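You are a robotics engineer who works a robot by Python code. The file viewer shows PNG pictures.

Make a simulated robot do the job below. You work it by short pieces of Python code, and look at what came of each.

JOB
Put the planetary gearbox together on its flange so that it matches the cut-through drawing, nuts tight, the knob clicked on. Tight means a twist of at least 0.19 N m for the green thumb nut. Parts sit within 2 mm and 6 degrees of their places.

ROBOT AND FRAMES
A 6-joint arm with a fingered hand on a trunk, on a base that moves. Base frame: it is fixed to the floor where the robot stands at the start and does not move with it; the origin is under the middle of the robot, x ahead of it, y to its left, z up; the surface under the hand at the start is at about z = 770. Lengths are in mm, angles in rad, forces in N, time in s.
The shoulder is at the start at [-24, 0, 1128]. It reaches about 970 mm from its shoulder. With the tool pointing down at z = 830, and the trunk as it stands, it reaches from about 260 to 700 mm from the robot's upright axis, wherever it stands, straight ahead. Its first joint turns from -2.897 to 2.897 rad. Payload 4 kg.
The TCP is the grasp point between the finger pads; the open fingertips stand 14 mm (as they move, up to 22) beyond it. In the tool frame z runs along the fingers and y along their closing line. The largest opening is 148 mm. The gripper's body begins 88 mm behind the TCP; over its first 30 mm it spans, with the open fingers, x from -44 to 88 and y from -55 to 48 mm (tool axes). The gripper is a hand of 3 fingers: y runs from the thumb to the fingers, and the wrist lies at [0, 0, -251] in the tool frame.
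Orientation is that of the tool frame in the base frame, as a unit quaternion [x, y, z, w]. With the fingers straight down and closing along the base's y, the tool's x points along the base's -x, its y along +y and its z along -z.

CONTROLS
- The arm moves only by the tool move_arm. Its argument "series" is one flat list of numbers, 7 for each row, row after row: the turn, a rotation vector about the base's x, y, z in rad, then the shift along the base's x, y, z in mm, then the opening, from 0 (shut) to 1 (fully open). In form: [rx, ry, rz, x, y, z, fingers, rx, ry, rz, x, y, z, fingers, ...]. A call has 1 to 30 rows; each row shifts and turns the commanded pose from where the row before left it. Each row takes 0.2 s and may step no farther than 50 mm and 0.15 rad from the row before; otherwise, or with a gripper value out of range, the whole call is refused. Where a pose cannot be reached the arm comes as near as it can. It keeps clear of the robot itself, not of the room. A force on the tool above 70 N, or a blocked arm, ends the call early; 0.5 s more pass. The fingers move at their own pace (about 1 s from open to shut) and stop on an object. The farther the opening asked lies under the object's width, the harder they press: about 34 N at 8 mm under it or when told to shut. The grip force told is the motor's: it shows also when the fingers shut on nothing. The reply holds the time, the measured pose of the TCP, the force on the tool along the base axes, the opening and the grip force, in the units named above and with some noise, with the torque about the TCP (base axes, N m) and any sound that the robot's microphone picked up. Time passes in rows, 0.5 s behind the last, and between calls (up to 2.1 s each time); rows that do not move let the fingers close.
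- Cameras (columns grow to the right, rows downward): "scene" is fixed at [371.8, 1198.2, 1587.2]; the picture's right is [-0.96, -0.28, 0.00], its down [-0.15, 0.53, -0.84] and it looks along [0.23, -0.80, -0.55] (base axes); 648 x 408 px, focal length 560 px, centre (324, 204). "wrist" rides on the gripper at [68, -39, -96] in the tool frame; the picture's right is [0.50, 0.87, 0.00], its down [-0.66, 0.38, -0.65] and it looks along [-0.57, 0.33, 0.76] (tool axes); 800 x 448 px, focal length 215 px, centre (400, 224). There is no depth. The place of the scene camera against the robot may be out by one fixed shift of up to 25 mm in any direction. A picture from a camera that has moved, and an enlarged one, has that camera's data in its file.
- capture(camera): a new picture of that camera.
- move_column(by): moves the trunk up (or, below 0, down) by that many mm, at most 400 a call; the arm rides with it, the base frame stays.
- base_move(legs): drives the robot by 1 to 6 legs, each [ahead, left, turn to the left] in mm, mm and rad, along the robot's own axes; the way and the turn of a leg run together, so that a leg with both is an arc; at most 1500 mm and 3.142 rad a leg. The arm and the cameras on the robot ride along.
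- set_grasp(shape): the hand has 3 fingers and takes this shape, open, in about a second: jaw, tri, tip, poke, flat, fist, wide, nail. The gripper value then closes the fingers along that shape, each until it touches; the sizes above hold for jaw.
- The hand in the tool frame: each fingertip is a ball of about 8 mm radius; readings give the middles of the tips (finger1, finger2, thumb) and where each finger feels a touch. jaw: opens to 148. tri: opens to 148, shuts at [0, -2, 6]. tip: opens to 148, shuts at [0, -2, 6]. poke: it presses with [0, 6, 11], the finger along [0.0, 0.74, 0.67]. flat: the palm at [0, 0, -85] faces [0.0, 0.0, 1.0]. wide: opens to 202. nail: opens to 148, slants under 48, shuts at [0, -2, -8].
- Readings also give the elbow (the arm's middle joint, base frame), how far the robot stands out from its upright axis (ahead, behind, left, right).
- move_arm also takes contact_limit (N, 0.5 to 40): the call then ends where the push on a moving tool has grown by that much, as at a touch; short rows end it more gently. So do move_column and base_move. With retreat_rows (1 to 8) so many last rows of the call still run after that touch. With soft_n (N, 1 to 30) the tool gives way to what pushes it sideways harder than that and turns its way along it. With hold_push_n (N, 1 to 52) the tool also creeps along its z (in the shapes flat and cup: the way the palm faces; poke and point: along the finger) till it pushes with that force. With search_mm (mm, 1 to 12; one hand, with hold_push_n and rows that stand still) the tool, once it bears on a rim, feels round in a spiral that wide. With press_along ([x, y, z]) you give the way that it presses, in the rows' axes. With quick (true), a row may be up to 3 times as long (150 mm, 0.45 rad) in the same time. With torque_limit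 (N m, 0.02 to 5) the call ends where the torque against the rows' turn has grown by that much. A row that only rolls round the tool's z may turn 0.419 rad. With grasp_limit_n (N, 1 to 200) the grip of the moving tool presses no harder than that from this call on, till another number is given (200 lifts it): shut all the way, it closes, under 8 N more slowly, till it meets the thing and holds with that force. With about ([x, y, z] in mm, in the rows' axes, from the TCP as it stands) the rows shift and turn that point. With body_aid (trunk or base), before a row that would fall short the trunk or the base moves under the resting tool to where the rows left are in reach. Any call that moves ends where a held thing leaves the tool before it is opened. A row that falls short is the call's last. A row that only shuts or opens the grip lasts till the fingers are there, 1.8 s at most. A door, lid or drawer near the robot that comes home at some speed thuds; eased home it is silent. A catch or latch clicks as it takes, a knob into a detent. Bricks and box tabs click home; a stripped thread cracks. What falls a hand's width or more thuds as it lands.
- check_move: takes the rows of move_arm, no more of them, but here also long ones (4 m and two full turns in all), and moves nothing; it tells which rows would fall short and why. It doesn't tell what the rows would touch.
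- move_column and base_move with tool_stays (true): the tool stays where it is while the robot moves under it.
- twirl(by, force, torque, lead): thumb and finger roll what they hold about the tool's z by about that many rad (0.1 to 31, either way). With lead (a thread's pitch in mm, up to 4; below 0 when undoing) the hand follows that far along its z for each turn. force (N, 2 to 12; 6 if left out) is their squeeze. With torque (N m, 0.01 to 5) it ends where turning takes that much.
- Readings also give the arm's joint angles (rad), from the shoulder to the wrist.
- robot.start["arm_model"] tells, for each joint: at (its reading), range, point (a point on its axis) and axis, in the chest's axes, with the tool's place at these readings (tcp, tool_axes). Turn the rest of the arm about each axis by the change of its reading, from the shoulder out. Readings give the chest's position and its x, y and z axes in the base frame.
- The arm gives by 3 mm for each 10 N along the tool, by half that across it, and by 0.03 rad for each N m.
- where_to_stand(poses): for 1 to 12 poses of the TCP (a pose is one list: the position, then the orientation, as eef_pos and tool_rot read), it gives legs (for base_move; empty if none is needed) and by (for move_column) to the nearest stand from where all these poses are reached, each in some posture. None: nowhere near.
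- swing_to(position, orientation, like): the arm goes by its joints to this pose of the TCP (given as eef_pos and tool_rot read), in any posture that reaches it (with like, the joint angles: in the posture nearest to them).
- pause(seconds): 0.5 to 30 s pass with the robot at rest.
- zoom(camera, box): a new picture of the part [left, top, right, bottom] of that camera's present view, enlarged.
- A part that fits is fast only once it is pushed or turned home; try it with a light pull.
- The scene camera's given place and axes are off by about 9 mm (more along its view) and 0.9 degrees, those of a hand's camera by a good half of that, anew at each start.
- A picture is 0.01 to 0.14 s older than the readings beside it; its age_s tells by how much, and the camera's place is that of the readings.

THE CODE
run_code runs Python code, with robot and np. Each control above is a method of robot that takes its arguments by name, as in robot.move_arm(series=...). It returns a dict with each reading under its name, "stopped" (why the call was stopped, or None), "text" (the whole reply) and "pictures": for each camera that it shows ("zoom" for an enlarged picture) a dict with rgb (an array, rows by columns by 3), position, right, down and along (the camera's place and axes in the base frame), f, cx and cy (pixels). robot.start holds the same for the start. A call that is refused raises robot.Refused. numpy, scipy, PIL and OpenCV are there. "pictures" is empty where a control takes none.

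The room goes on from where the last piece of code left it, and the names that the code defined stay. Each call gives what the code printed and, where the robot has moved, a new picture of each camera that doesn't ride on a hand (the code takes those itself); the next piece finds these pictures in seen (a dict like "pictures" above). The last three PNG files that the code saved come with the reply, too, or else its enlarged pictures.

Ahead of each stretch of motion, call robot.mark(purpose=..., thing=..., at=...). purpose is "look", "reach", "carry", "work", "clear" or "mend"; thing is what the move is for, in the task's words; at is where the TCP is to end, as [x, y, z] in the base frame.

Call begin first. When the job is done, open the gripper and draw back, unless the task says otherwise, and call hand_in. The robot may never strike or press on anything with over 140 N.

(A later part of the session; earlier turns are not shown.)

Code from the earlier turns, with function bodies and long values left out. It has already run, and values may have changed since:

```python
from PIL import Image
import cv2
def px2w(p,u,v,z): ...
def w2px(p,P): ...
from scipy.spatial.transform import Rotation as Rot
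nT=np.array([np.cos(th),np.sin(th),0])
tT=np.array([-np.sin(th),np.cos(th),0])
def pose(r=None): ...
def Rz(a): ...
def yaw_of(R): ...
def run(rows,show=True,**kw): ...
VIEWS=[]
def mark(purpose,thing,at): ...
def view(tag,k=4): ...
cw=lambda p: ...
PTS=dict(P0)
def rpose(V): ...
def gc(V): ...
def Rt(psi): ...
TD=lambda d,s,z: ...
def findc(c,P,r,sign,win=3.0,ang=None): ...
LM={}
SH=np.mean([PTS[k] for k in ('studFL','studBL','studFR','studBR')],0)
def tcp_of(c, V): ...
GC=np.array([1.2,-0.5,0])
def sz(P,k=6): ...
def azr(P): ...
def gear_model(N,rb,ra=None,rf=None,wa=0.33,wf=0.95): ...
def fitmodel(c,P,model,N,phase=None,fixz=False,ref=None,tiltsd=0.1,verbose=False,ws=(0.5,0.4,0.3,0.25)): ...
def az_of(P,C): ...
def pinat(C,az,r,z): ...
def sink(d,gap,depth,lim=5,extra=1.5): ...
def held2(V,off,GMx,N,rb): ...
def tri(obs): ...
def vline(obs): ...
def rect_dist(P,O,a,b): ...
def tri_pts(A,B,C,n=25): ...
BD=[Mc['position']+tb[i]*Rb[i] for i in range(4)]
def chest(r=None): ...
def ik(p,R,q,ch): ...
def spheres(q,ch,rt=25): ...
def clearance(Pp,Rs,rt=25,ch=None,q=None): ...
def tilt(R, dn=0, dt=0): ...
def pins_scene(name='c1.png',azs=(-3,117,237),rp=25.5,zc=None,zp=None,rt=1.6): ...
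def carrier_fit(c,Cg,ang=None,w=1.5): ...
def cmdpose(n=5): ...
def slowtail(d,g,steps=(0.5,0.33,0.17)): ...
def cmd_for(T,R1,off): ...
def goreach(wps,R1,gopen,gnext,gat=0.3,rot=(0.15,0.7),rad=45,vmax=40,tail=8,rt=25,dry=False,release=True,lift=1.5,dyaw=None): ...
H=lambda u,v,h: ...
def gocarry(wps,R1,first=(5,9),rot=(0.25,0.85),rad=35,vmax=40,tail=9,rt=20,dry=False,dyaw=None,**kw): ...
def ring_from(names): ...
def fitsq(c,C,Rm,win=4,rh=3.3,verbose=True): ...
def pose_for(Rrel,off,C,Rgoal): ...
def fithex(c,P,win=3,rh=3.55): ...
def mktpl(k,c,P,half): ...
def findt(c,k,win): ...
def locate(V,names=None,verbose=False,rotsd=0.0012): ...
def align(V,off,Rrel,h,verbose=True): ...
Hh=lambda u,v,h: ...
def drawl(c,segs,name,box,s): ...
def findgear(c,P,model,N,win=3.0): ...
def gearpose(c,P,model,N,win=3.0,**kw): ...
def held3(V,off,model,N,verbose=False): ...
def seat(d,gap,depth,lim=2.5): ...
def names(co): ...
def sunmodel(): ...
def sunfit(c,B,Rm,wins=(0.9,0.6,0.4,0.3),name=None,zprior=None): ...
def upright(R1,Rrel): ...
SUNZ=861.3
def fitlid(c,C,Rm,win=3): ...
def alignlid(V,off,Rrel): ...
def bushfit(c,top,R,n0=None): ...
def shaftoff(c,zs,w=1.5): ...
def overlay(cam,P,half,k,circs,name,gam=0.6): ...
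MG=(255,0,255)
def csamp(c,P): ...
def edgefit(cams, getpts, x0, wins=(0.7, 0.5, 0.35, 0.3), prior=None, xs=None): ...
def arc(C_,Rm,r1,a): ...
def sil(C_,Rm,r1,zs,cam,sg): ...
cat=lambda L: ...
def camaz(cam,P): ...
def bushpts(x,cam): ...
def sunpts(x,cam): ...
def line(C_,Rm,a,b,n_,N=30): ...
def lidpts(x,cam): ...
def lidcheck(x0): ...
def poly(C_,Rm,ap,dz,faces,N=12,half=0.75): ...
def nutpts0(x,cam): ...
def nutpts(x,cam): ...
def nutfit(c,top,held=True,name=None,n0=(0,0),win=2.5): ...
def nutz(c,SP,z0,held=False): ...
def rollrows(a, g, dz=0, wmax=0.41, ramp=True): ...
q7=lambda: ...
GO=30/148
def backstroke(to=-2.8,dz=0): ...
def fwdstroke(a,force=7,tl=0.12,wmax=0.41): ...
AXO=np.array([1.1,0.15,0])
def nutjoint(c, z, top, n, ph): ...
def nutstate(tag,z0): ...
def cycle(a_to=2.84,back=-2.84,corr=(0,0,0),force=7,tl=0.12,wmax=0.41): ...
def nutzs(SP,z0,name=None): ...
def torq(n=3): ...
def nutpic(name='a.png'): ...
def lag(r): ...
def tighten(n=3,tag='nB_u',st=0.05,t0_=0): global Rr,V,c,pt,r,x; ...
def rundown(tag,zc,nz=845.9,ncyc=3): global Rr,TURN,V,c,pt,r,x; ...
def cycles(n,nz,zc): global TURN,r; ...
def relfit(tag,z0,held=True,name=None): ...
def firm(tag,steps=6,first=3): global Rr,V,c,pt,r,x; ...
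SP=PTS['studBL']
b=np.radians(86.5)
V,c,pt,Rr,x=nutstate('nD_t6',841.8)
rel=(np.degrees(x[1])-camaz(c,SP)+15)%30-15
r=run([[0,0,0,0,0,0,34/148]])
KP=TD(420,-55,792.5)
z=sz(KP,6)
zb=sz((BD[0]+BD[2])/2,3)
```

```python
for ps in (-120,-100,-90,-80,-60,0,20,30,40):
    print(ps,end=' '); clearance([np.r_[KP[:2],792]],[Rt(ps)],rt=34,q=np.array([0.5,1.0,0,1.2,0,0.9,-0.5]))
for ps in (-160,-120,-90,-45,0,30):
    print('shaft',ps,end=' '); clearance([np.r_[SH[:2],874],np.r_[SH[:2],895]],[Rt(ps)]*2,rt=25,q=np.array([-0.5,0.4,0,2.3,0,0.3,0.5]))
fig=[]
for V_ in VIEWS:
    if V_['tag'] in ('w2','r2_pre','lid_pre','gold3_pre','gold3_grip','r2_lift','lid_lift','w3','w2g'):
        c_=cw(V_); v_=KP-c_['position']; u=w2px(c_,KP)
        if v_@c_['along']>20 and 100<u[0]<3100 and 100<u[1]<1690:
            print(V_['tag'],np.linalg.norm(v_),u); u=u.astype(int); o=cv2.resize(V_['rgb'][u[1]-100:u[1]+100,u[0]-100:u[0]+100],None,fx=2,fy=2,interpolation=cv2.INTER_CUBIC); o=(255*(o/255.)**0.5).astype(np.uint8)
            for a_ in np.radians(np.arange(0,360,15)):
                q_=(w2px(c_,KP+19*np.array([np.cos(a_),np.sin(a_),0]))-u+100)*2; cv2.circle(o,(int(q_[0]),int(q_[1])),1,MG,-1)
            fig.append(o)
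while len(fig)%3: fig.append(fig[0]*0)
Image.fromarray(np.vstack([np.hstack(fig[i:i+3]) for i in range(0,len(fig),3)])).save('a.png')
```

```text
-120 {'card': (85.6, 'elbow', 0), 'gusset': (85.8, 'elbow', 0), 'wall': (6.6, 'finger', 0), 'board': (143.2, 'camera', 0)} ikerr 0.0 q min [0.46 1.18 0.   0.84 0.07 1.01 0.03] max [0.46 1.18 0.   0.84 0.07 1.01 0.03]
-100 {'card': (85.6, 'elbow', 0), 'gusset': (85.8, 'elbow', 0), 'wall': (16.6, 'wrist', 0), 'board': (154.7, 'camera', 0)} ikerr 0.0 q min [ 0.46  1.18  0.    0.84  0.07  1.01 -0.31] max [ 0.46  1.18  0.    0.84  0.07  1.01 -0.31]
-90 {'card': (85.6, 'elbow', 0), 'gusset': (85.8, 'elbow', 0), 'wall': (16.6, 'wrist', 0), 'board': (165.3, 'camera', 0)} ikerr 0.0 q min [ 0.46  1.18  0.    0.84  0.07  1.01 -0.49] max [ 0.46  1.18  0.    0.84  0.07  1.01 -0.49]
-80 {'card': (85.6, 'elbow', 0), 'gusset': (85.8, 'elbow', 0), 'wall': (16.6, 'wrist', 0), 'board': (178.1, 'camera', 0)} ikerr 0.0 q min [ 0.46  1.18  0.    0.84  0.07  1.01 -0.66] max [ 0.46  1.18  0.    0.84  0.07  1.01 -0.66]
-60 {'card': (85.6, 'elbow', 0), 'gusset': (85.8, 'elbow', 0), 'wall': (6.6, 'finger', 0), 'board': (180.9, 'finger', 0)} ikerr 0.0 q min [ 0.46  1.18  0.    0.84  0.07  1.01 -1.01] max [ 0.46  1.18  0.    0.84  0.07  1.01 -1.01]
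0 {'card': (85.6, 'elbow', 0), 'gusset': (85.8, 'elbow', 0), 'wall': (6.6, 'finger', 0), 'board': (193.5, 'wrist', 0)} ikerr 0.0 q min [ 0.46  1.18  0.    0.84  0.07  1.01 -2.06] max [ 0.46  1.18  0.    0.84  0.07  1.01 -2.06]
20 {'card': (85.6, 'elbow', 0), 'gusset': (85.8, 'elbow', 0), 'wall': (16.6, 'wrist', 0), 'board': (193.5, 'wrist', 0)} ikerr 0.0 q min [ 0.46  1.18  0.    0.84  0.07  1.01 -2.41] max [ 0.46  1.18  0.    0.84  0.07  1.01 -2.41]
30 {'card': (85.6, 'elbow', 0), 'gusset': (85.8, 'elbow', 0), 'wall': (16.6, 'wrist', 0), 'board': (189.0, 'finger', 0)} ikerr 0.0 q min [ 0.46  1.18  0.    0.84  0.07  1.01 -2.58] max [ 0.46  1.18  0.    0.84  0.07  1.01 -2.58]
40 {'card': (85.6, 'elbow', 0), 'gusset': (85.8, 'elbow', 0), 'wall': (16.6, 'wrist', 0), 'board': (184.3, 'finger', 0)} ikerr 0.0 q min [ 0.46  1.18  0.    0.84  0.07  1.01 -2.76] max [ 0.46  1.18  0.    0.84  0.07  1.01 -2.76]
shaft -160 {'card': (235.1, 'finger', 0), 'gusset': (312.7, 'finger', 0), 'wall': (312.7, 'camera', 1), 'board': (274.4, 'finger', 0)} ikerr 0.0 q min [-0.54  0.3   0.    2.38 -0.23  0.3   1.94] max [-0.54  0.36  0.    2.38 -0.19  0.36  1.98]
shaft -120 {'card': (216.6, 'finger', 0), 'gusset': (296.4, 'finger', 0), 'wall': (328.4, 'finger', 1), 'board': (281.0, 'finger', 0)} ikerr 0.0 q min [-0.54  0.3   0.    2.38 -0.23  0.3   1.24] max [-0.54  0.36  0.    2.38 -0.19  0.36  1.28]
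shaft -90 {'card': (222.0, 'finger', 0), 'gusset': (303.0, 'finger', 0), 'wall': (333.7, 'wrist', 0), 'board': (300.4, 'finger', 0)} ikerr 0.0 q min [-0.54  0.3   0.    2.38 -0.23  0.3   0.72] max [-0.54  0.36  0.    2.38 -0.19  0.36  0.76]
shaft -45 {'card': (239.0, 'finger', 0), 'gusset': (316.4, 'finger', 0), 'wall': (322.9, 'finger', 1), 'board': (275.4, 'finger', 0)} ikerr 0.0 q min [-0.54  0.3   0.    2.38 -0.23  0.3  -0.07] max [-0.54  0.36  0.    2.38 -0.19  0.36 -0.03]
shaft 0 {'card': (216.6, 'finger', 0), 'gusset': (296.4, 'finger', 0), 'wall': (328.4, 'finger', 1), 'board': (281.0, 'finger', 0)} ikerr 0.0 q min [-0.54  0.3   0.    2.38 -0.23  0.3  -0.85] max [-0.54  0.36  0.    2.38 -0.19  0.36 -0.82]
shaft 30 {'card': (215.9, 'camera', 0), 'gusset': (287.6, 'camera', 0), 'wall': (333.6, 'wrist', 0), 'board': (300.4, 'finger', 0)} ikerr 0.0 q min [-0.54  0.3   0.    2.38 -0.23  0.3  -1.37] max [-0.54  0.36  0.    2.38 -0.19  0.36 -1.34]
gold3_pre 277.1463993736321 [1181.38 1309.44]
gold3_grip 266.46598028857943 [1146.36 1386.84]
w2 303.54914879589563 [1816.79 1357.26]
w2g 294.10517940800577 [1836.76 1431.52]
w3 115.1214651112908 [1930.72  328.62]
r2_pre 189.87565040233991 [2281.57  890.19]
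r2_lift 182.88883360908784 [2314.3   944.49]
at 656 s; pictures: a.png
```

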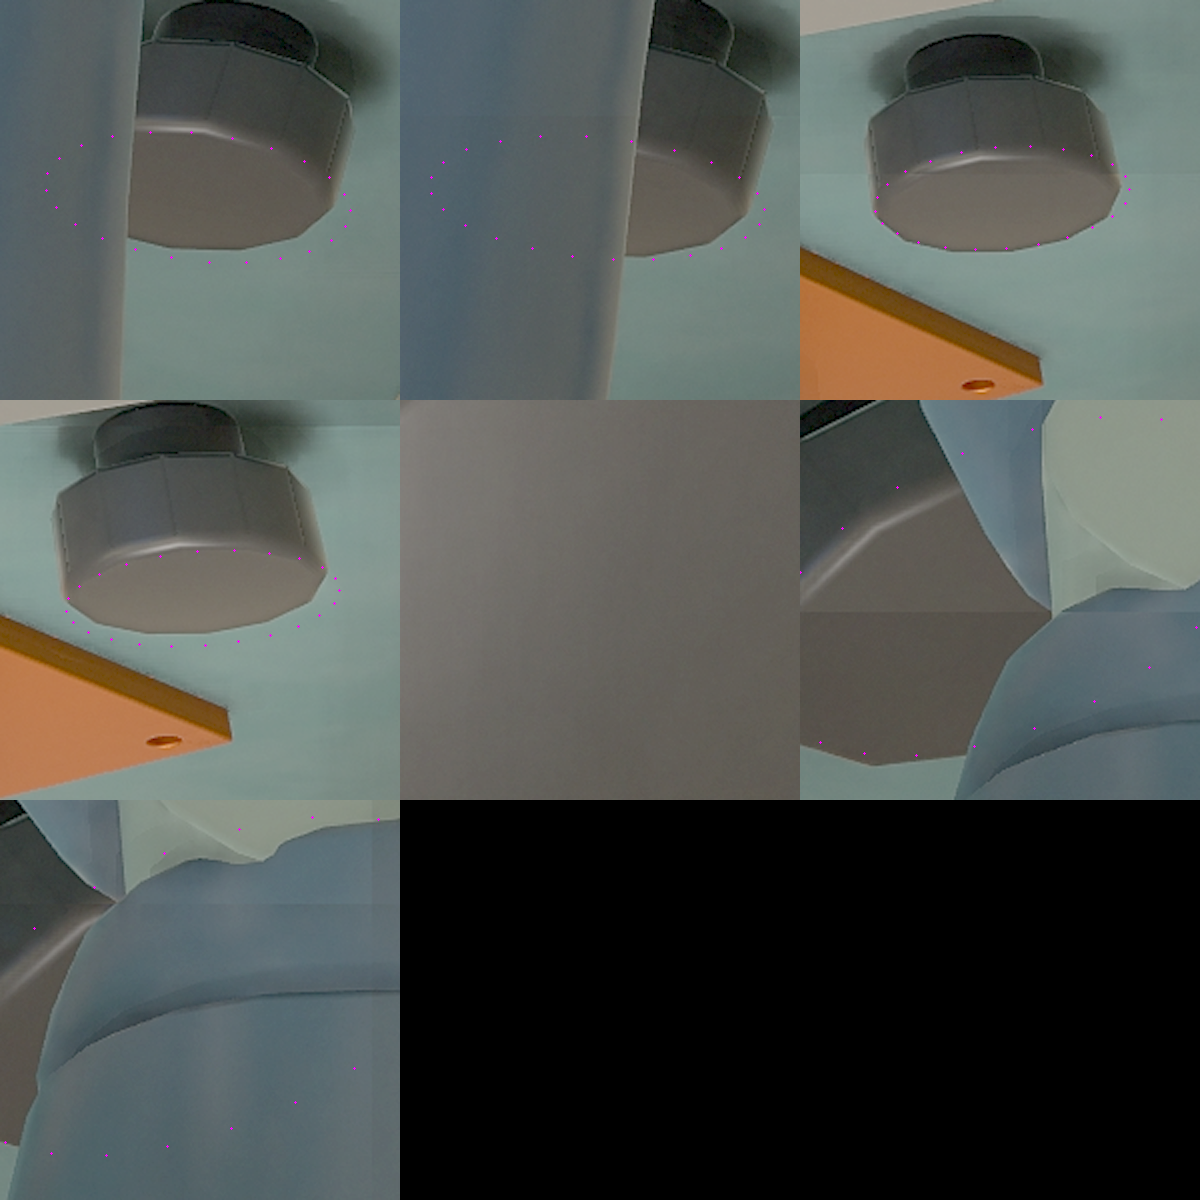

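```python
def lean(R,deg): return Rot.from_rotvec(-np.radians(deg)*tT).as_matrix()@R
R1=lean(Rt(-90),3); print('tool z in d,s',R1[:,2]@nT,R1[:,2]@tT)
hv=KP+[0,0,23]-R1@GC-nT*1.2
al=goreach([[897],TD(315,240,895),TD(385,20,868),hv+[0,0,30]-nT*3,hv],R1,34,52,gat=0.25,rot=(0.1,0.7),rad=50,rt=34,dry=True,dyaw=63)
print(robot.check_move(series=[float(v) for v in np.array(al[1:]).ravel()])['text'][:500])
```

```text
tool z in d,s 0.05233595624294382 -1.0323711961091103e-18
{'card': (86.3, 'block', 11), 'gusset': (83.9, 'finger', 13), 'wall': (29.7, 'finger', 19), 'board': (54.8, 'finger', 12)} ikerr 0.0 q min [-0.57  0.38  0.    0.96 -0.21  0.33 -0.52] max [0.47 1.09 0.   2.21 0.1  0.95 1.85]
23 [(137.8, 460.9, 846), (138.0, 460.6, 858), (144.1, 453.0, 883), (166.4, 425.3, 897), (190.8, 394.8, 896), (215.3, 364.3, 896), (239.8, 333.7, 896), (264.3, 303.2, 896), (288.7, 272.6, 895), (309.9, 239.9, 894), (326.0, 204.4, 891), (338.1, 167.5, 886), (349.9, 130.4, 882), (361.6, 93.4, 877), (373.5, 56.4, 872), (386.0, 19.9, 866), (399.7, -15.7, 857), (411.8, -44.0, 845), (418.1, -55.6, 831), (419.3, -56.2, 824)]
every row is in reach
fingertips at the last pose, as now bent (base frame): [[828.0, -260.0, 810.0], [817.0, -302.0, 810.0], [787.0, -271.0, 808.0]]
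at 656 s; pictures: scene
```

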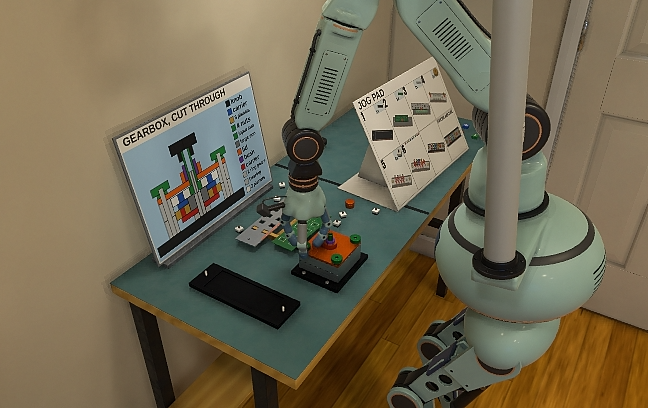

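```python
mark('reach','knob',hv)
r=run(al[1:])
V=view('k_hover'); c=cw(V); z=sz(KP,6)
Image.fromarray((255*(cv2.resize(V['rgb'],(1200,672),interpolation=cv2.INTER_AREA)/255.)**0.6).astype(np.uint8)).save('b.png')
overlay(c,KP,(190,190),2.5,[(KP,[0,0,1],19,MG)],'a.png',gam=0.5)
overlay(z,KP,(90,70),6,[(KP,[0,0,1],19,MG)],'c.png',gam=0.5)
```

```text
t 660.7 pos [ 810.  -276.5  813.6] yaw -105.2 tilt(3.15,-0.91) F [-0.4, -0.8, -0.4] T [-0.03, -0.01, -0.02] gap 52.2 gf 0.1 stopped: None
    {"joints allow a turn about the tool's z of": [3.491, -2.443], 'stops so far': '1, the hardest at 86 N'}
at 661 s; pictures: scene, b.png, a.png, c.png
```

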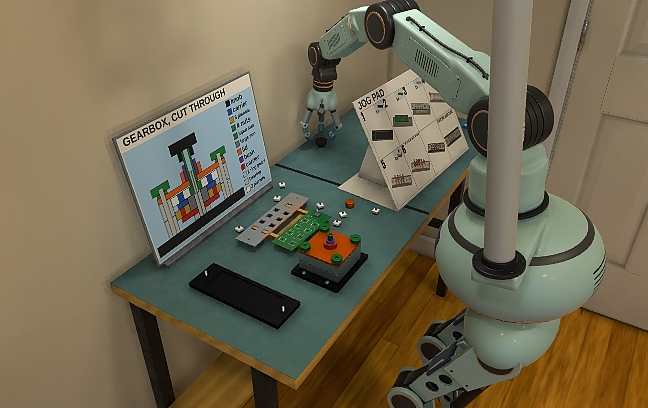

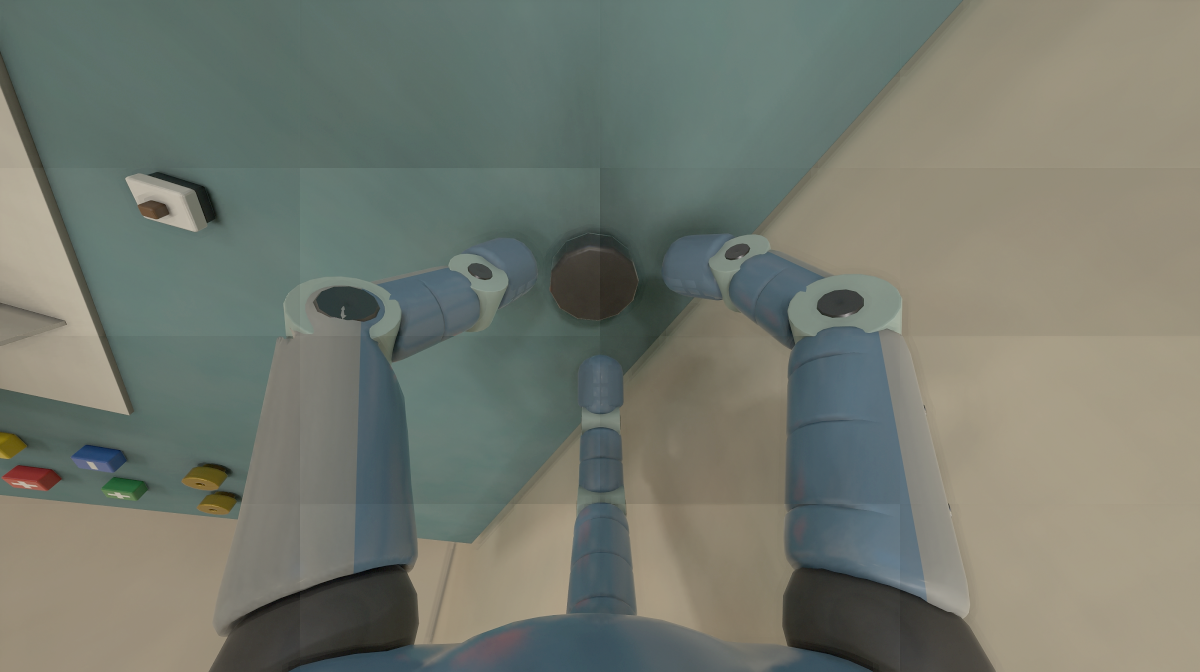

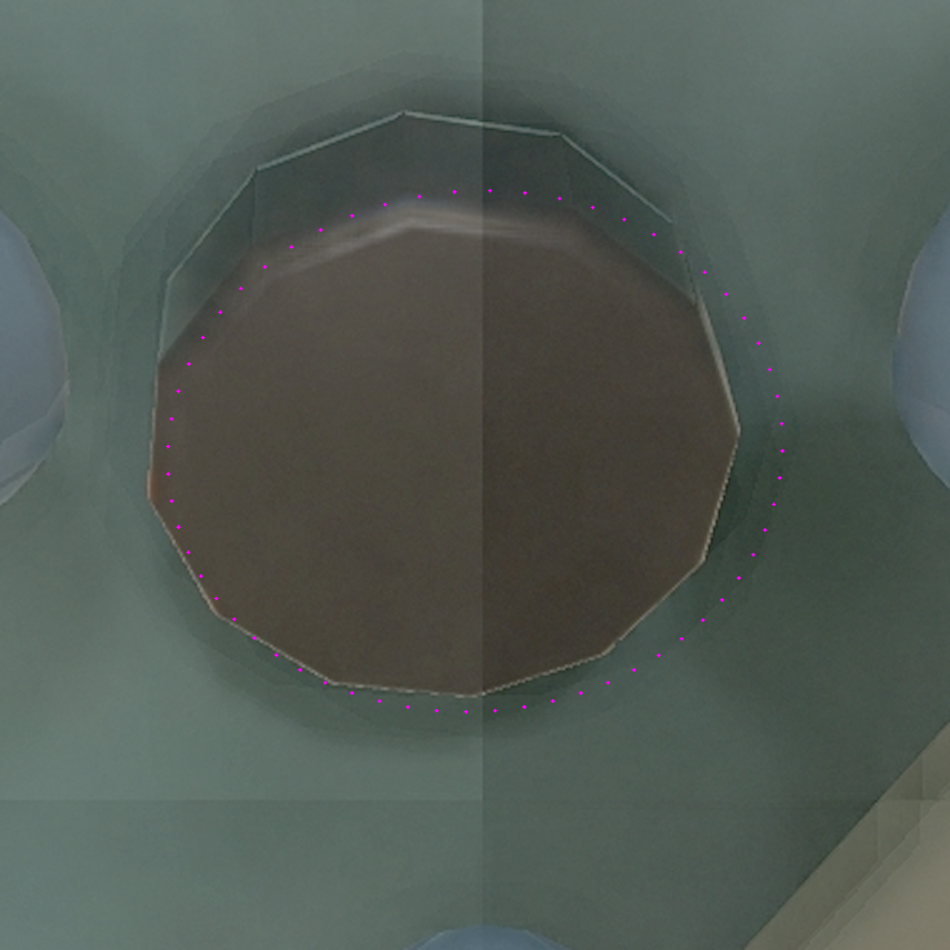

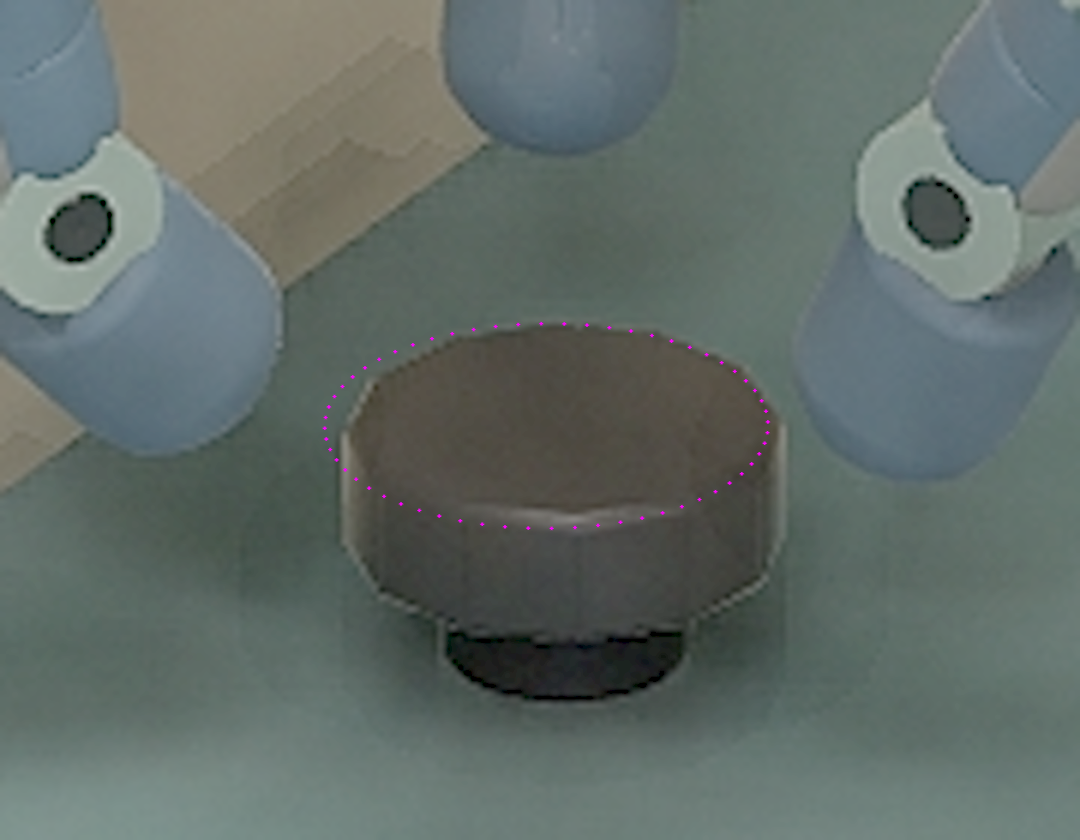

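```python
KN=dict(ap=18.35,zt=-0.75,zb=-11.4,far=[3,4,5,6,7,8,9],near=[-2,-1,0,1,2])
def knobpts(x,cam):
    C_=x[:3]; Rm=Rot.from_rotvec([-x[4],x[3],0]).as_matrix()@Rz(x[5]); A=np.radians(camaz(cam,KN['C'])); k0=int(np.round((A-KN['ph'])/(np.pi/6)))
    ap=x[6] if len(x)>6 else KN['ap']; sfx='' if cam['f']<1500 else 's'
    L=[poly(C_,Rm,ap-0.1,KN['zt'],[k0+i for i in KN.get('far'+sfx,KN['far'])]),poly(C_,Rm,ap-0.1,KN['zb'],[k0+i for i in KN.get('near'+sfx,KN['near'])])]
    if sfx and KN.get('hub'): L+=[arc(C_-21.6*Rm[:,2],Rm,KN['hub'],np.degrees(A-KN['ph'])+np.arange(-70,71,7.))]
    return cat(L)
def drawfit(cam,x,name,half,k,gam=0.5):
    u=w2px(cam,x[:3]-[0,0,6]).astype(int)-half; o=cv2.resize(cam['rgb'][u[1]:u[1]+2*half[1],u[0]:u[0]+2*half[0]],None,fx=k,fy=k,interpolation=cv2.INTER_CUBIC); o=(255*(o/255.)**gam).astype(np.uint8)
    for q2 in (w2px(cam,knobpts(x,cam)[0])-u)*k: cv2.circle(o,(int(q2[0]*8),int(q2[1]*8)),12,MG,-1,cv2.LINE_AA,3)
    Image.fromarray(o).save(name)
print(c['f'],z['f'])
u=w2px(c,KP); P0=px2w(c,u[0]+(444-475)/2.5,u[1]+(450-452)/2.5,792.5); KN['C']=P0; A=np.radians(camaz(c,P0)); KN['ph']=A-np.radians(8)
KN['far']=[4,5,6,7,8]
x,q_=edgefit([c],knobpts,np.r_[P0,0,0,KN['ph']],xs=[1,1,1,.05,.05,.1],wins=(1.0,0.6,0.4,0.3),prior=lambda x:x[3:5]*30); print(x,np.degrees(x[3:]),q_,'rel',(np.degrees(x[5])-(np.degrees(yaw_of(pose()[1]))+210)+15)%30-15)
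drawfit(c,x,'a.png',np.array([170,170]),2.8); xk=x.copy(); print(x[:3]-gc(V))
KN['hub']=11; KN['C']=KP+[-1.4,0,0]; KN['ph']=x[5]
xs_,q_=edgefit([z],lambda y,cam:knobpts(np.r_[y[:2],792.5,0,0,y[2],y[3]],cam),[KP[0]-1.4,KP[1]-0.4,x[5],18.35],xs=[1,1,.1,1],wins=(1.2,0.8,0.6)); print(xs_,np.degrees(xs_[2]),q_)
drawfit(z,np.r_[xs_[:2],792.5,0,0,xs_[2],xs_[3]],'b.png',np.array([60,50]),8)
```

```text
862.4017512937752 3363.352660795502
[ 809.75 -279.07  789.16    0.      0.      1.65] [ 0.02  0.07 94.64] 0.032 rel -10.151717950478087
[ -0.73  -2.24 -24.26]
[ 810.06 -278.36    1.63   18.13] 93.57289612582431 0.153
at 661 s; pictures: a.png, b.png
```

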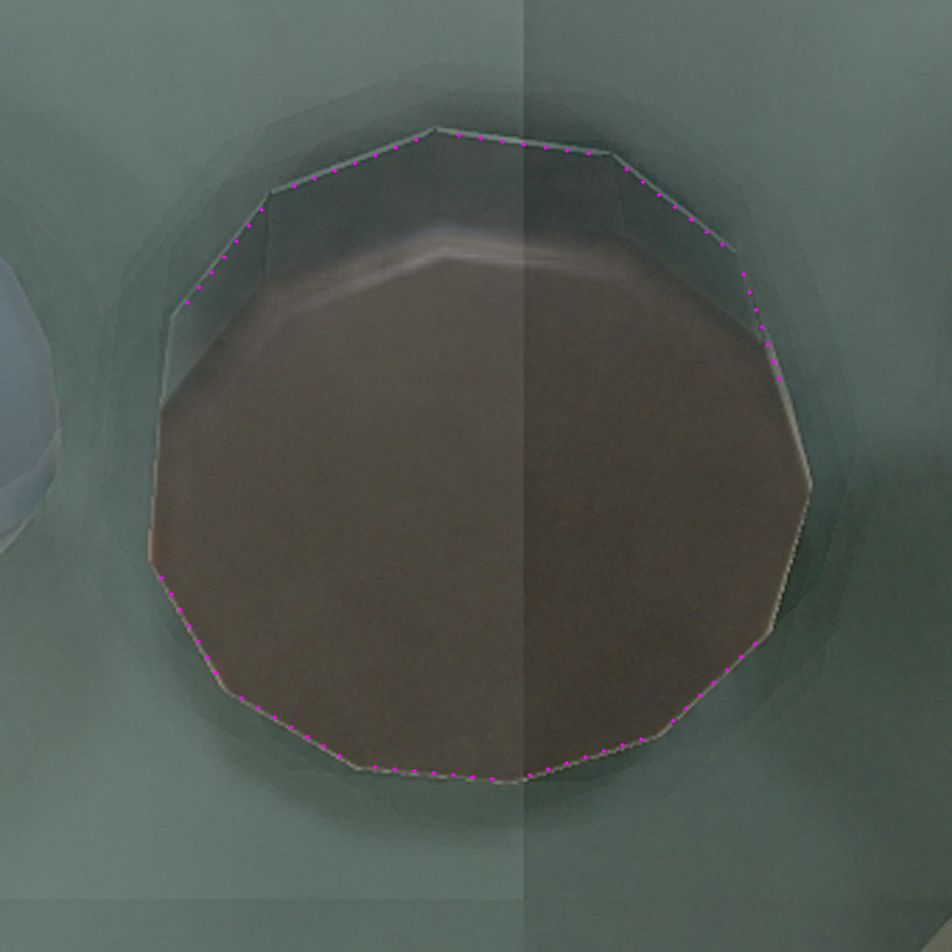

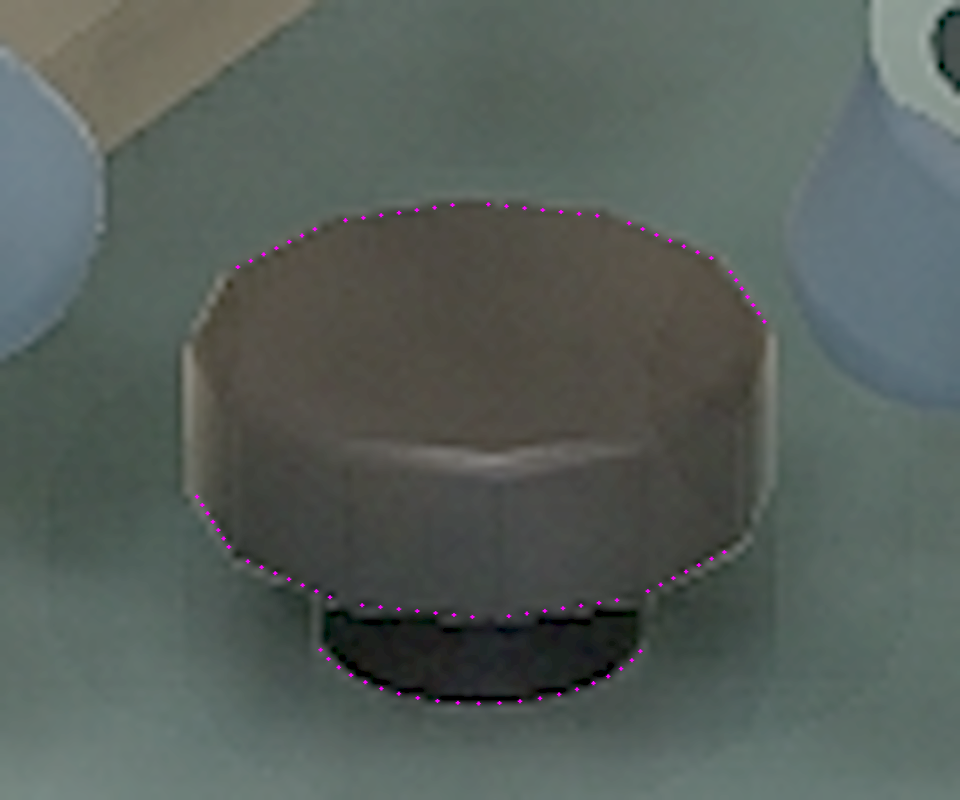

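```python
KN['ap']=18.1; KN['C']=xk[:3]
x,q_=edgefit([c],knobpts,xk,xs=[1,1,1,.05,.05,.1],wins=(0.6,0.4,0.3),prior=lambda x:x[3:5]*30); xk=x.copy()
p,R=rpose(V); R2=Rz(np.radians(-10))@R; R2=lean(Rt(-100),3)
ct=x[:3]+[0,0,-5]; d=ct-(p+R2@(AXO+[0,0,5.6])); print(x[:3],d)
rv=Rot.from_matrix(R2@lean(Rt(-90),3).T).as_rotvec()
mark('reach','knob',p+d)
rows=[[*(rv/3),d[0]/3,d[1]/3,-4,52/148]]*3+[[0,0,0,0,0,(d[2]+12)*w,52/148] for w in (0.35,0.3,0.22,0.13)]
r=run(rows,contact_limit=2.5)
if not r['stopped']:
    r=run([[0,0,0,0,0,0,0]],grasp_limit_n=15)
    if r['grasp_force']<10: r=run([[0,0,0,0,0,0,0]]*2)
    print(r.get('touch'),*lag(r))
V=view('k_grip'); c=cw(V); overlay(c,xk[:3],(190,190),2.5,[(xk[:3],[0,0,1],18.1,MG)],'a.png',gam=0.5)
z=sz(KP,6); overlay(z,KP,(90,70),6,[(np.r_[xs_[:2],792.5],[0,0,1],18.1,MG)],'b.png',gam=0.5)
```

```text
[ 809.47 -278.18  790.63] [ -2.06  -0.91 -22.25]
t 662.5 pos [ 807.2 -278.7  793.4] yaw -115.2 tilt(2.87,-0.89) F [-0.9, 0.1, -0.5] T [0.02, 0.0, -0.01] gap 52.2 gf 0.0 stopped: None
    {"joints allow a turn about the tool's z of": [3.316, -2.618], 'stops so far': '1, the hardest at 86 N'}
t 663.9 pos [ 807.1 -278.6  793.3] yaw -115.2 tilt(2.87,-0.89) F [1.4, 0.2, 1.5] T [0.03, -0.01, 0.01] gap 33.8 gf 14.9 stopped: None
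    {'mean force': [0.02, 0.08, 0.16], 'touch': [[17.1, 9.1, 5.2], [-14.7, 8.7, 5.7], [0.0, -18.0, 6.0]], "joints allow a turn about the tool's z of": [3.316, -2.618], 'stops so far': '1, the hardest at 86 N'}
[[17.1, 9.1, 5.2], [-14.7, 8.7, 5.7], [0.0, -18.0, 6.0]] lag [-2.  1. -0.] r [24.4 22.4 23. ] z [5.2 4.  4.6]
at 664 s; pictures: scene, a.png, b.png
```

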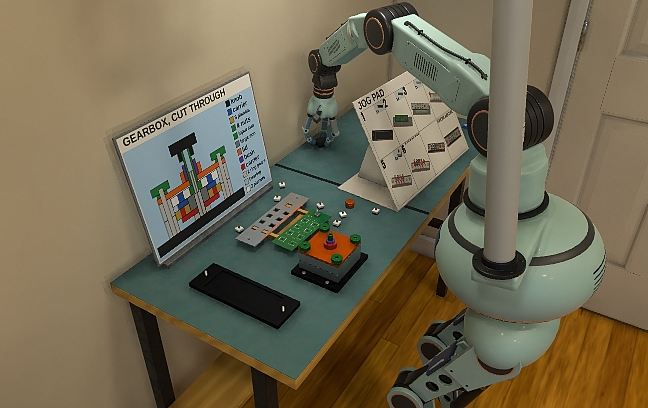

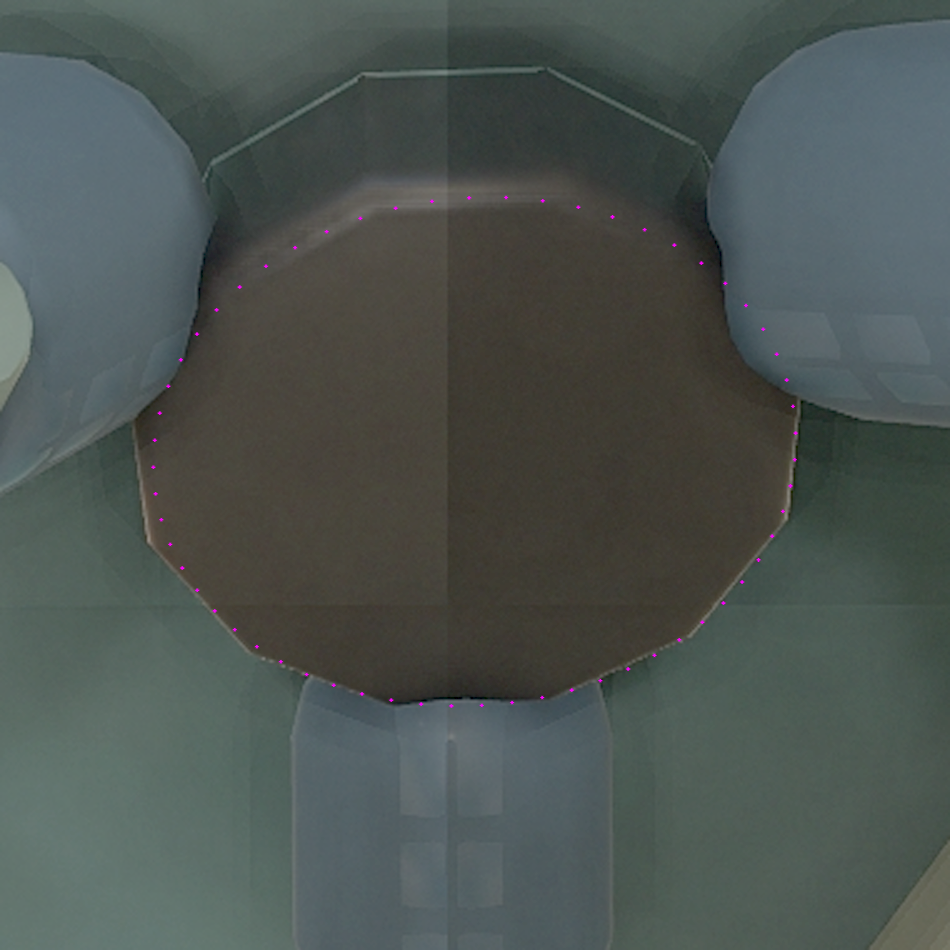

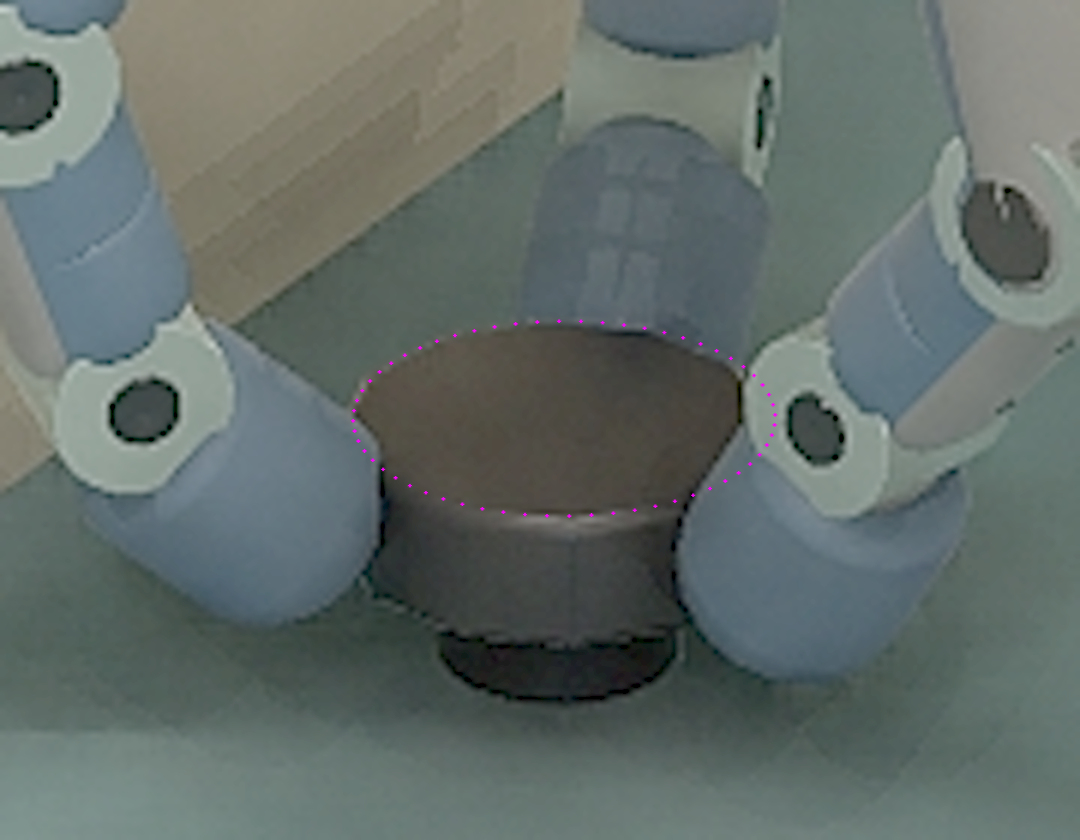

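```python
KN['far']=[3,4,5,7,8,9]; KN['near']=[-1,0,1]; KN['C']=xk[:3]; KN['ph']=np.radians(camaz(c,xk[:3]))
x,q_=edgefit([c],knobpts,np.r_[xk[:3]+[-0.5,0,0.8],0,0,KN['ph']],xs=[1,1,1,.05,.05,.1],wins=(1.2,0.8,0.5,0.3)); print(x[:3],np.degrees(x[3:]),q_)
drawfit(c,x,'a.png',np.array([170,170]),2.8)
p,R=rpose(V); koff=R.T@(x[:3]-p); kn=R.T@(np.r_[x[3:5],1]/np.linalg.norm(np.r_[x[3:5],1])); print(koff,kn)
ST0=np.r_[SH[:2],SUNZ]; zs0=sz(ST0,6)
obs=[]; f=findc(zs0,ST0,3.3,0,win=2); print('scene',f); obs.append((zs0,w2px(zs0,f[0])))
tiles=[]
for V_ in VIEWS:
    if V_['tag'] in ('nD_t5','nD_t6','nD_f0','nD_f1','nD_f2','nD_f3','nD_over','nD_down'):
        c_,g_=locate(V_)
        f=findc(c_,ST0,3.3,0,win=2); f2=findc(c_,ST0,5.4,0,win=2); print(V_['tag'],len(g_),f,f2)
        u=w2px(c_,ST0).astype(int); o=cv2.resize(V_['rgb'][u[1]-75:u[1]+75,u[0]-75:u[0]+75],None,fx=2,fy=2,interpolation=cv2.INTER_CUBIC); o=(255*(o/255.)**0.6).astype(np.uint8)
        for rr in (3.3,5.5):
            for a_ in np.radians(np.arange(0,360,15)):
                q2=(w2px(c_,ST0+rr*np.array([np.cos(a_),np.sin(a_),0]))-u+75)*2; cv2.circle(o,(int(q2[0]),int(q2[1])),1,MG,-1)
        tiles.append(o)
Image.fromarray(np.vstack([np.hstack(tiles[i:i+4]) for i in (0,4)])).save('b.png')
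overlay(zs0,ST0-[0,0,10],(70,60),7,[(ST0,[0,0,1],3.3,MG),(ST0,[0,0,1],5.5,MG)],'c.png')
```

```text
[ 808.81 -276.04  792.82] [-0.41  1.46 95.35] 0.054
[2.41 0.22 1.3 ] [ 0.02  0.04 -1.  ]
scene (array([625.91, 267.78, 861.3 ]), 3.23, 0.7, 0.04)
nD_over 5 (array([625.38, 267.67, 861.3 ]), 3.34, 0.7, 0.04) (array([625.35, 267.69, 861.3 ]), 5.92, 0.9, 0.034)
nD_down 5 (array([625.37, 267.53, 861.3 ]), 3.3, 0.87, 0.04) (array([625.36, 267.54, 861.3 ]), 5.94, 0.86, 0.031)
nD_t5 5 (array([626.  , 267.51, 861.3 ]), 3.25, 0.92, 0.04) (array([625.84, 267.12, 861.3 ]), 5.66, 0.58, 0.033)
nD_t6 8 (array([625.89, 267.73, 861.3 ]), 3.22, 0.78, 0.04) (array([626.  , 267.69, 861.3 ]), 5.66, 0.43, 0.033)
nD_f0 4 (array([625.94, 267.84, 861.3 ]), 3.24, 0.8, 0.039) (array([626.16, 267.77, 861.3 ]), 5.65, 0.5, 0.034)
nD_f1 4 (array([625.78, 267.63, 861.3 ]), 3.25, 0.81, 0.04) (array([625.56, 267.36, 861.3 ]), 5.76, 0.44, 0.034)
nD_f2 6 (array([625.69, 267.43, 861.3 ]), 3.27, 0.81, 0.04) (array([625.56, 267.18, 861.3 ]), 5.77, 0.58, 0.035)
nD_f3 7 (array([625.8 , 267.79, 861.3 ]), 3.08, 0.63, 0.038) (array([625.45, 267.55, 861.3 ]), 5.68, 0.77, 0.029)
at 664 s; pictures: a.png, b.png, c.png
```

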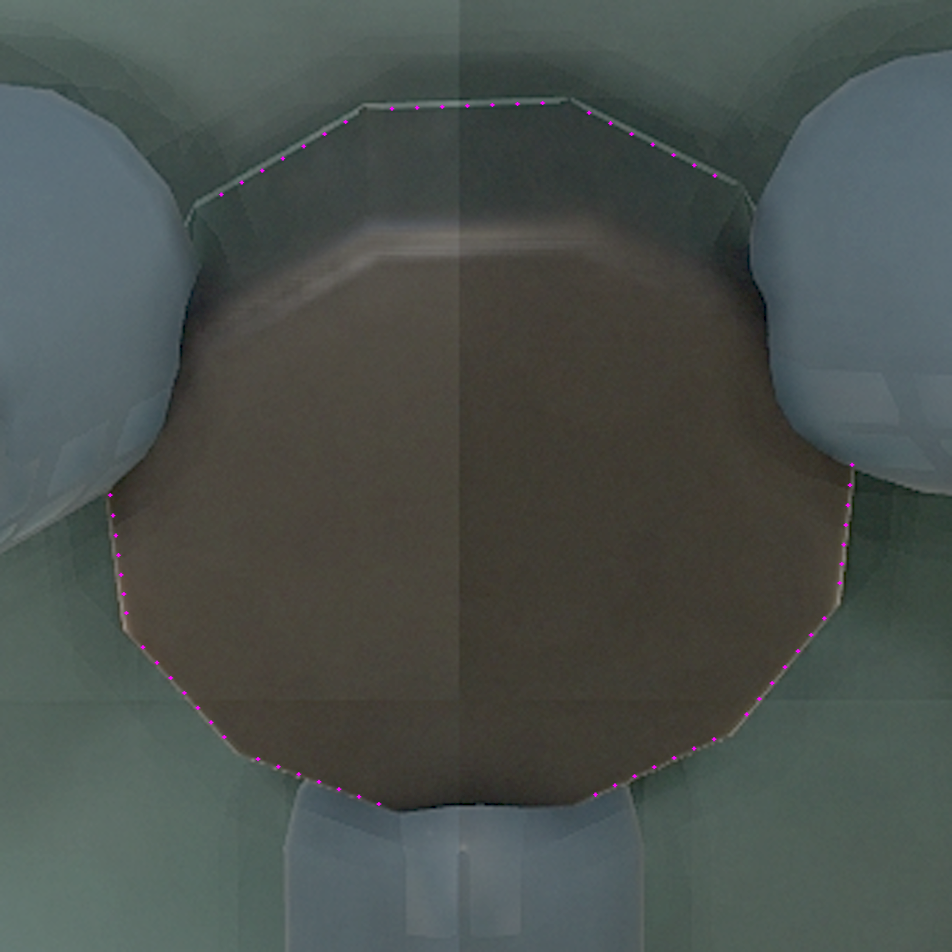

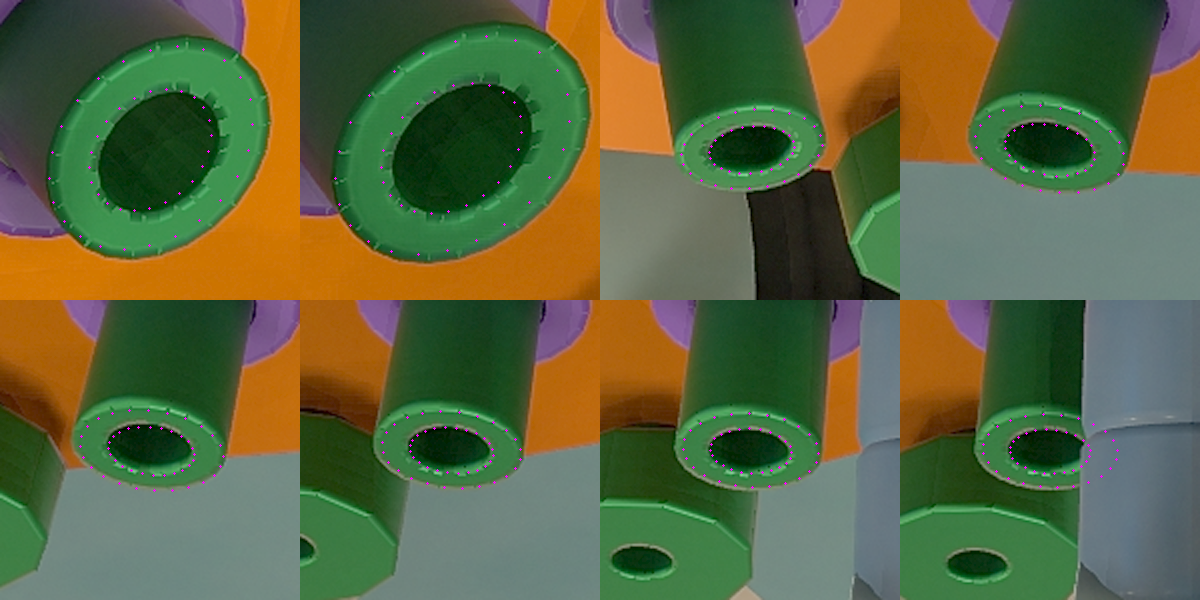

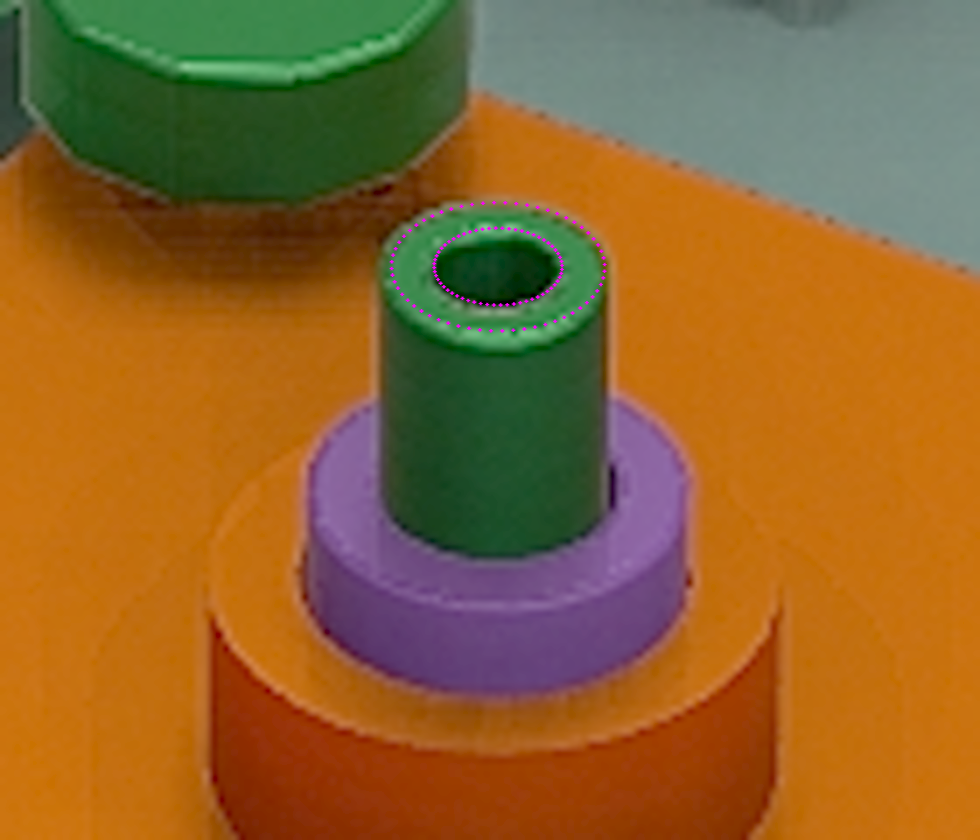

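```python
ST0=np.array([625.8,267.65,SUNZ]); Rg=lean(Rt(-100),3); kn0=Rg.T@[0,0,1.]
R1=Rz(np.radians(130))@Rg; koff0=koff+1.0*np.array([-0.57,0.33,0.76]); tgt=ST0+[0,0,22+7]-R1@koff0; print(tgt,R1@kn0)
al=gocarry([[835],TD(372,30,885),TD(305,230,915),np.r_[tgt[:2],918],tgt],R1,first=(5,9),rot=(0.3,0.9),rad=45,tail=8,rt=25,dry=True,dyaw=130)
print(robot.check_move(series=[float(v) for v in np.array(al[:30]).ravel()])['text'][:300])
```

```text
[627.76 267.49 892.31] [0. 0. 1.]
{'card': (75.0, 'finger', 13), 'gusset': (78.8, 'finger', 8), 'wall': (23.7, 'finger', 0), 'board': (71.2, 'finger', 10)} ikerr 0.0 q min [-0.5   0.25  0.    0.96 -0.03  0.36 -1.73] max [ 0.47  1.1   0.    2.37  0.1   0.93 -0.19]
34 [(418.0, -57.8, 807), (417.8, -57.5, 814), (414.9, -52.0, 829), (407.0, -36.8, 846), (397.4, -18.5, 857), (387.6, 0.4, 868), (378.1, 20.1, 877), (369.3, 41.0, 884), (361.1, 62.7, 890), (353.6, 85.0, 893), (346.1, 107.3, 897), (338.6, 129.7, 900), (331.1, 152.0, 903), (323.6, 174.4, 907), (315.9, 196.6, 910), (305.8, 218.0, 913), (292.9, 237.8, 914), (277.4, 255.8, 915), (260.1, 272.2, 916), (242.8, 288.5, 916), (225.5, 304.9, 916), (208.2, 321.2, 916), (190.8, 337.5, 917), (173.5, 353.8, 917), (156.2, 370.1, 917), (138.9, 386.4, 917), (121.6, 402.7, 917), (107.2, 416.2, 913), (101.0, 422.0, 905), (100.8, 422.3, 900)]
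every row is in reach
fingertips at the last pose, as now bent (base frame): [[604.0, 274.0, 901.0], [643.0, 283.0, 901.0], [633.0, 245.0, 899.0]]
at 664 s; pictures: scene
```

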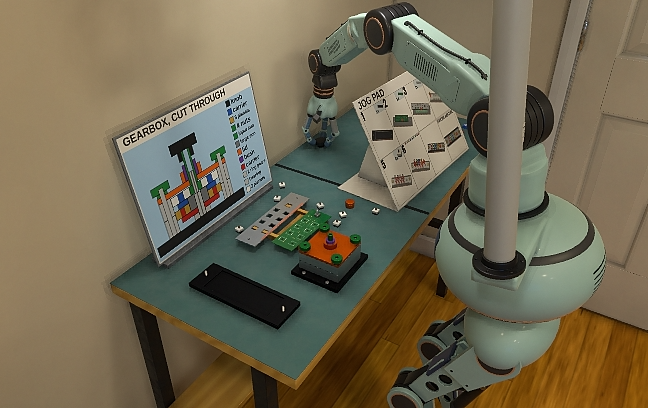

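```python
al=gocarry([[835],TD(372,30,885),TD(305,230,915),np.r_[tgt[:2],918],tgt],R1,first=(5,9),rot=(0.15,0.92),rad=45,tail=8,rt=25,dry=True,dyaw=130)
A_=np.array(al); tot=Rot.identity()
for row in A_: tot=Rot.from_rotvec(row[:3])*tot
print(robot.check_move(series=[float(v) for v in list(tot.as_rotvec())+list(A_[:,3:6].sum(0))+[0,0,0,0,0,0,-22,0]])['text'][:300])
assert len(al)<=30
mark('carry','knob',tgt)
r=run(al)
V=view('k_over'); c,good=locate(V,verbose=True); pt,Rr=tcp_of(c,V); z=sz(ST0+[0,0,10],6)
kt=pt+Rr@koff0
overlay(c,kt-[0,0,15],(190,220),2.2,[(kt,[0,0,1],18.1,MG),(ST0,[0,0,1],6,MG)],'a.png',gam=0.5)
overlay(z,ST0+[0,0,14],(90,90),5.5,[(kt,[0,0,1],18.1,MG),(kt-[0,0,22],[0,0,1],11,MG),(ST0,[0,0,1],6,MG)],'b.png',gam=0.5)
```

```text
{'card': (51.6, 'camera', 9), 'gusset': (73.4, 'finger', 7), 'wall': (23.7, 'finger', 0), 'board': (67.6, 'finger', 11)} ikerr 0.0 q min [-0.5   0.25  0.    0.96 -0.03  0.36 -1.69] max [ 0.47  1.1   0.    2.37  0.1   0.93 -0.3 ]
28 [(418.0, -57.8, 807), (417.6, -57.1, 816), (412.9, -48.1, 835), (401.5, -26.3, 853), (388.8, -2.0, 867), (376.6, 23.6, 879), (365.5, 50.9, 887), (355.4, 79.5, 892), (345.8, 108.3, 897), (336.1, 137.2, 901), (326.4, 166.0, 905), (316.6, 194.8, 910), (303.3, 222.3, 913), (285.4, 247.2, 915), (263.7, 268.9, 916), (241.3, 290.0, 916), (218.9, 311.1, 916), (196.5, 332.1, 917), (174.2, 353.2, 917), (151.8, 374.3, 917), (129.4, 395.3, 918), (110.5, 413.1, 915), (101.3, 421.8, 906), (100.8, 422.3, 900)]
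every row is in reach
fingertips at the last pose, as now bent (base frame): [[604.0, 274.0, 866.0], [643.0, 283.0, 866.0], [633.0, 246.0, 864.0]]
t 669.9 pos [627.8 268.4 892.2] yaw 14.8 tilt(-1.55,3.03) F [-0.1, -0.1, -0.1] T [0.01, -0.02, 0.03] gap 33.7 gf 15.1 stopped: None
    {'touch': [[17.5, 9.3, 5.0], [-15.5, 9.4, 6.0], [0.5, -18.1, 6.2]], "joints allow a turn about the tool's z of": [4.538, -1.396], 'stops so far': '1, the hardest at 86 N'}
k_over 6 of 6 dv [-1.03 -0.82  1.46  1.17  0.89  1.02] rms 0.20 ['pcb2', 'pcb3', 'pcb4', 'pcb5', 'pcb7', 'panelR']
at 670 s; pictures: scene, a.png, b.png
```

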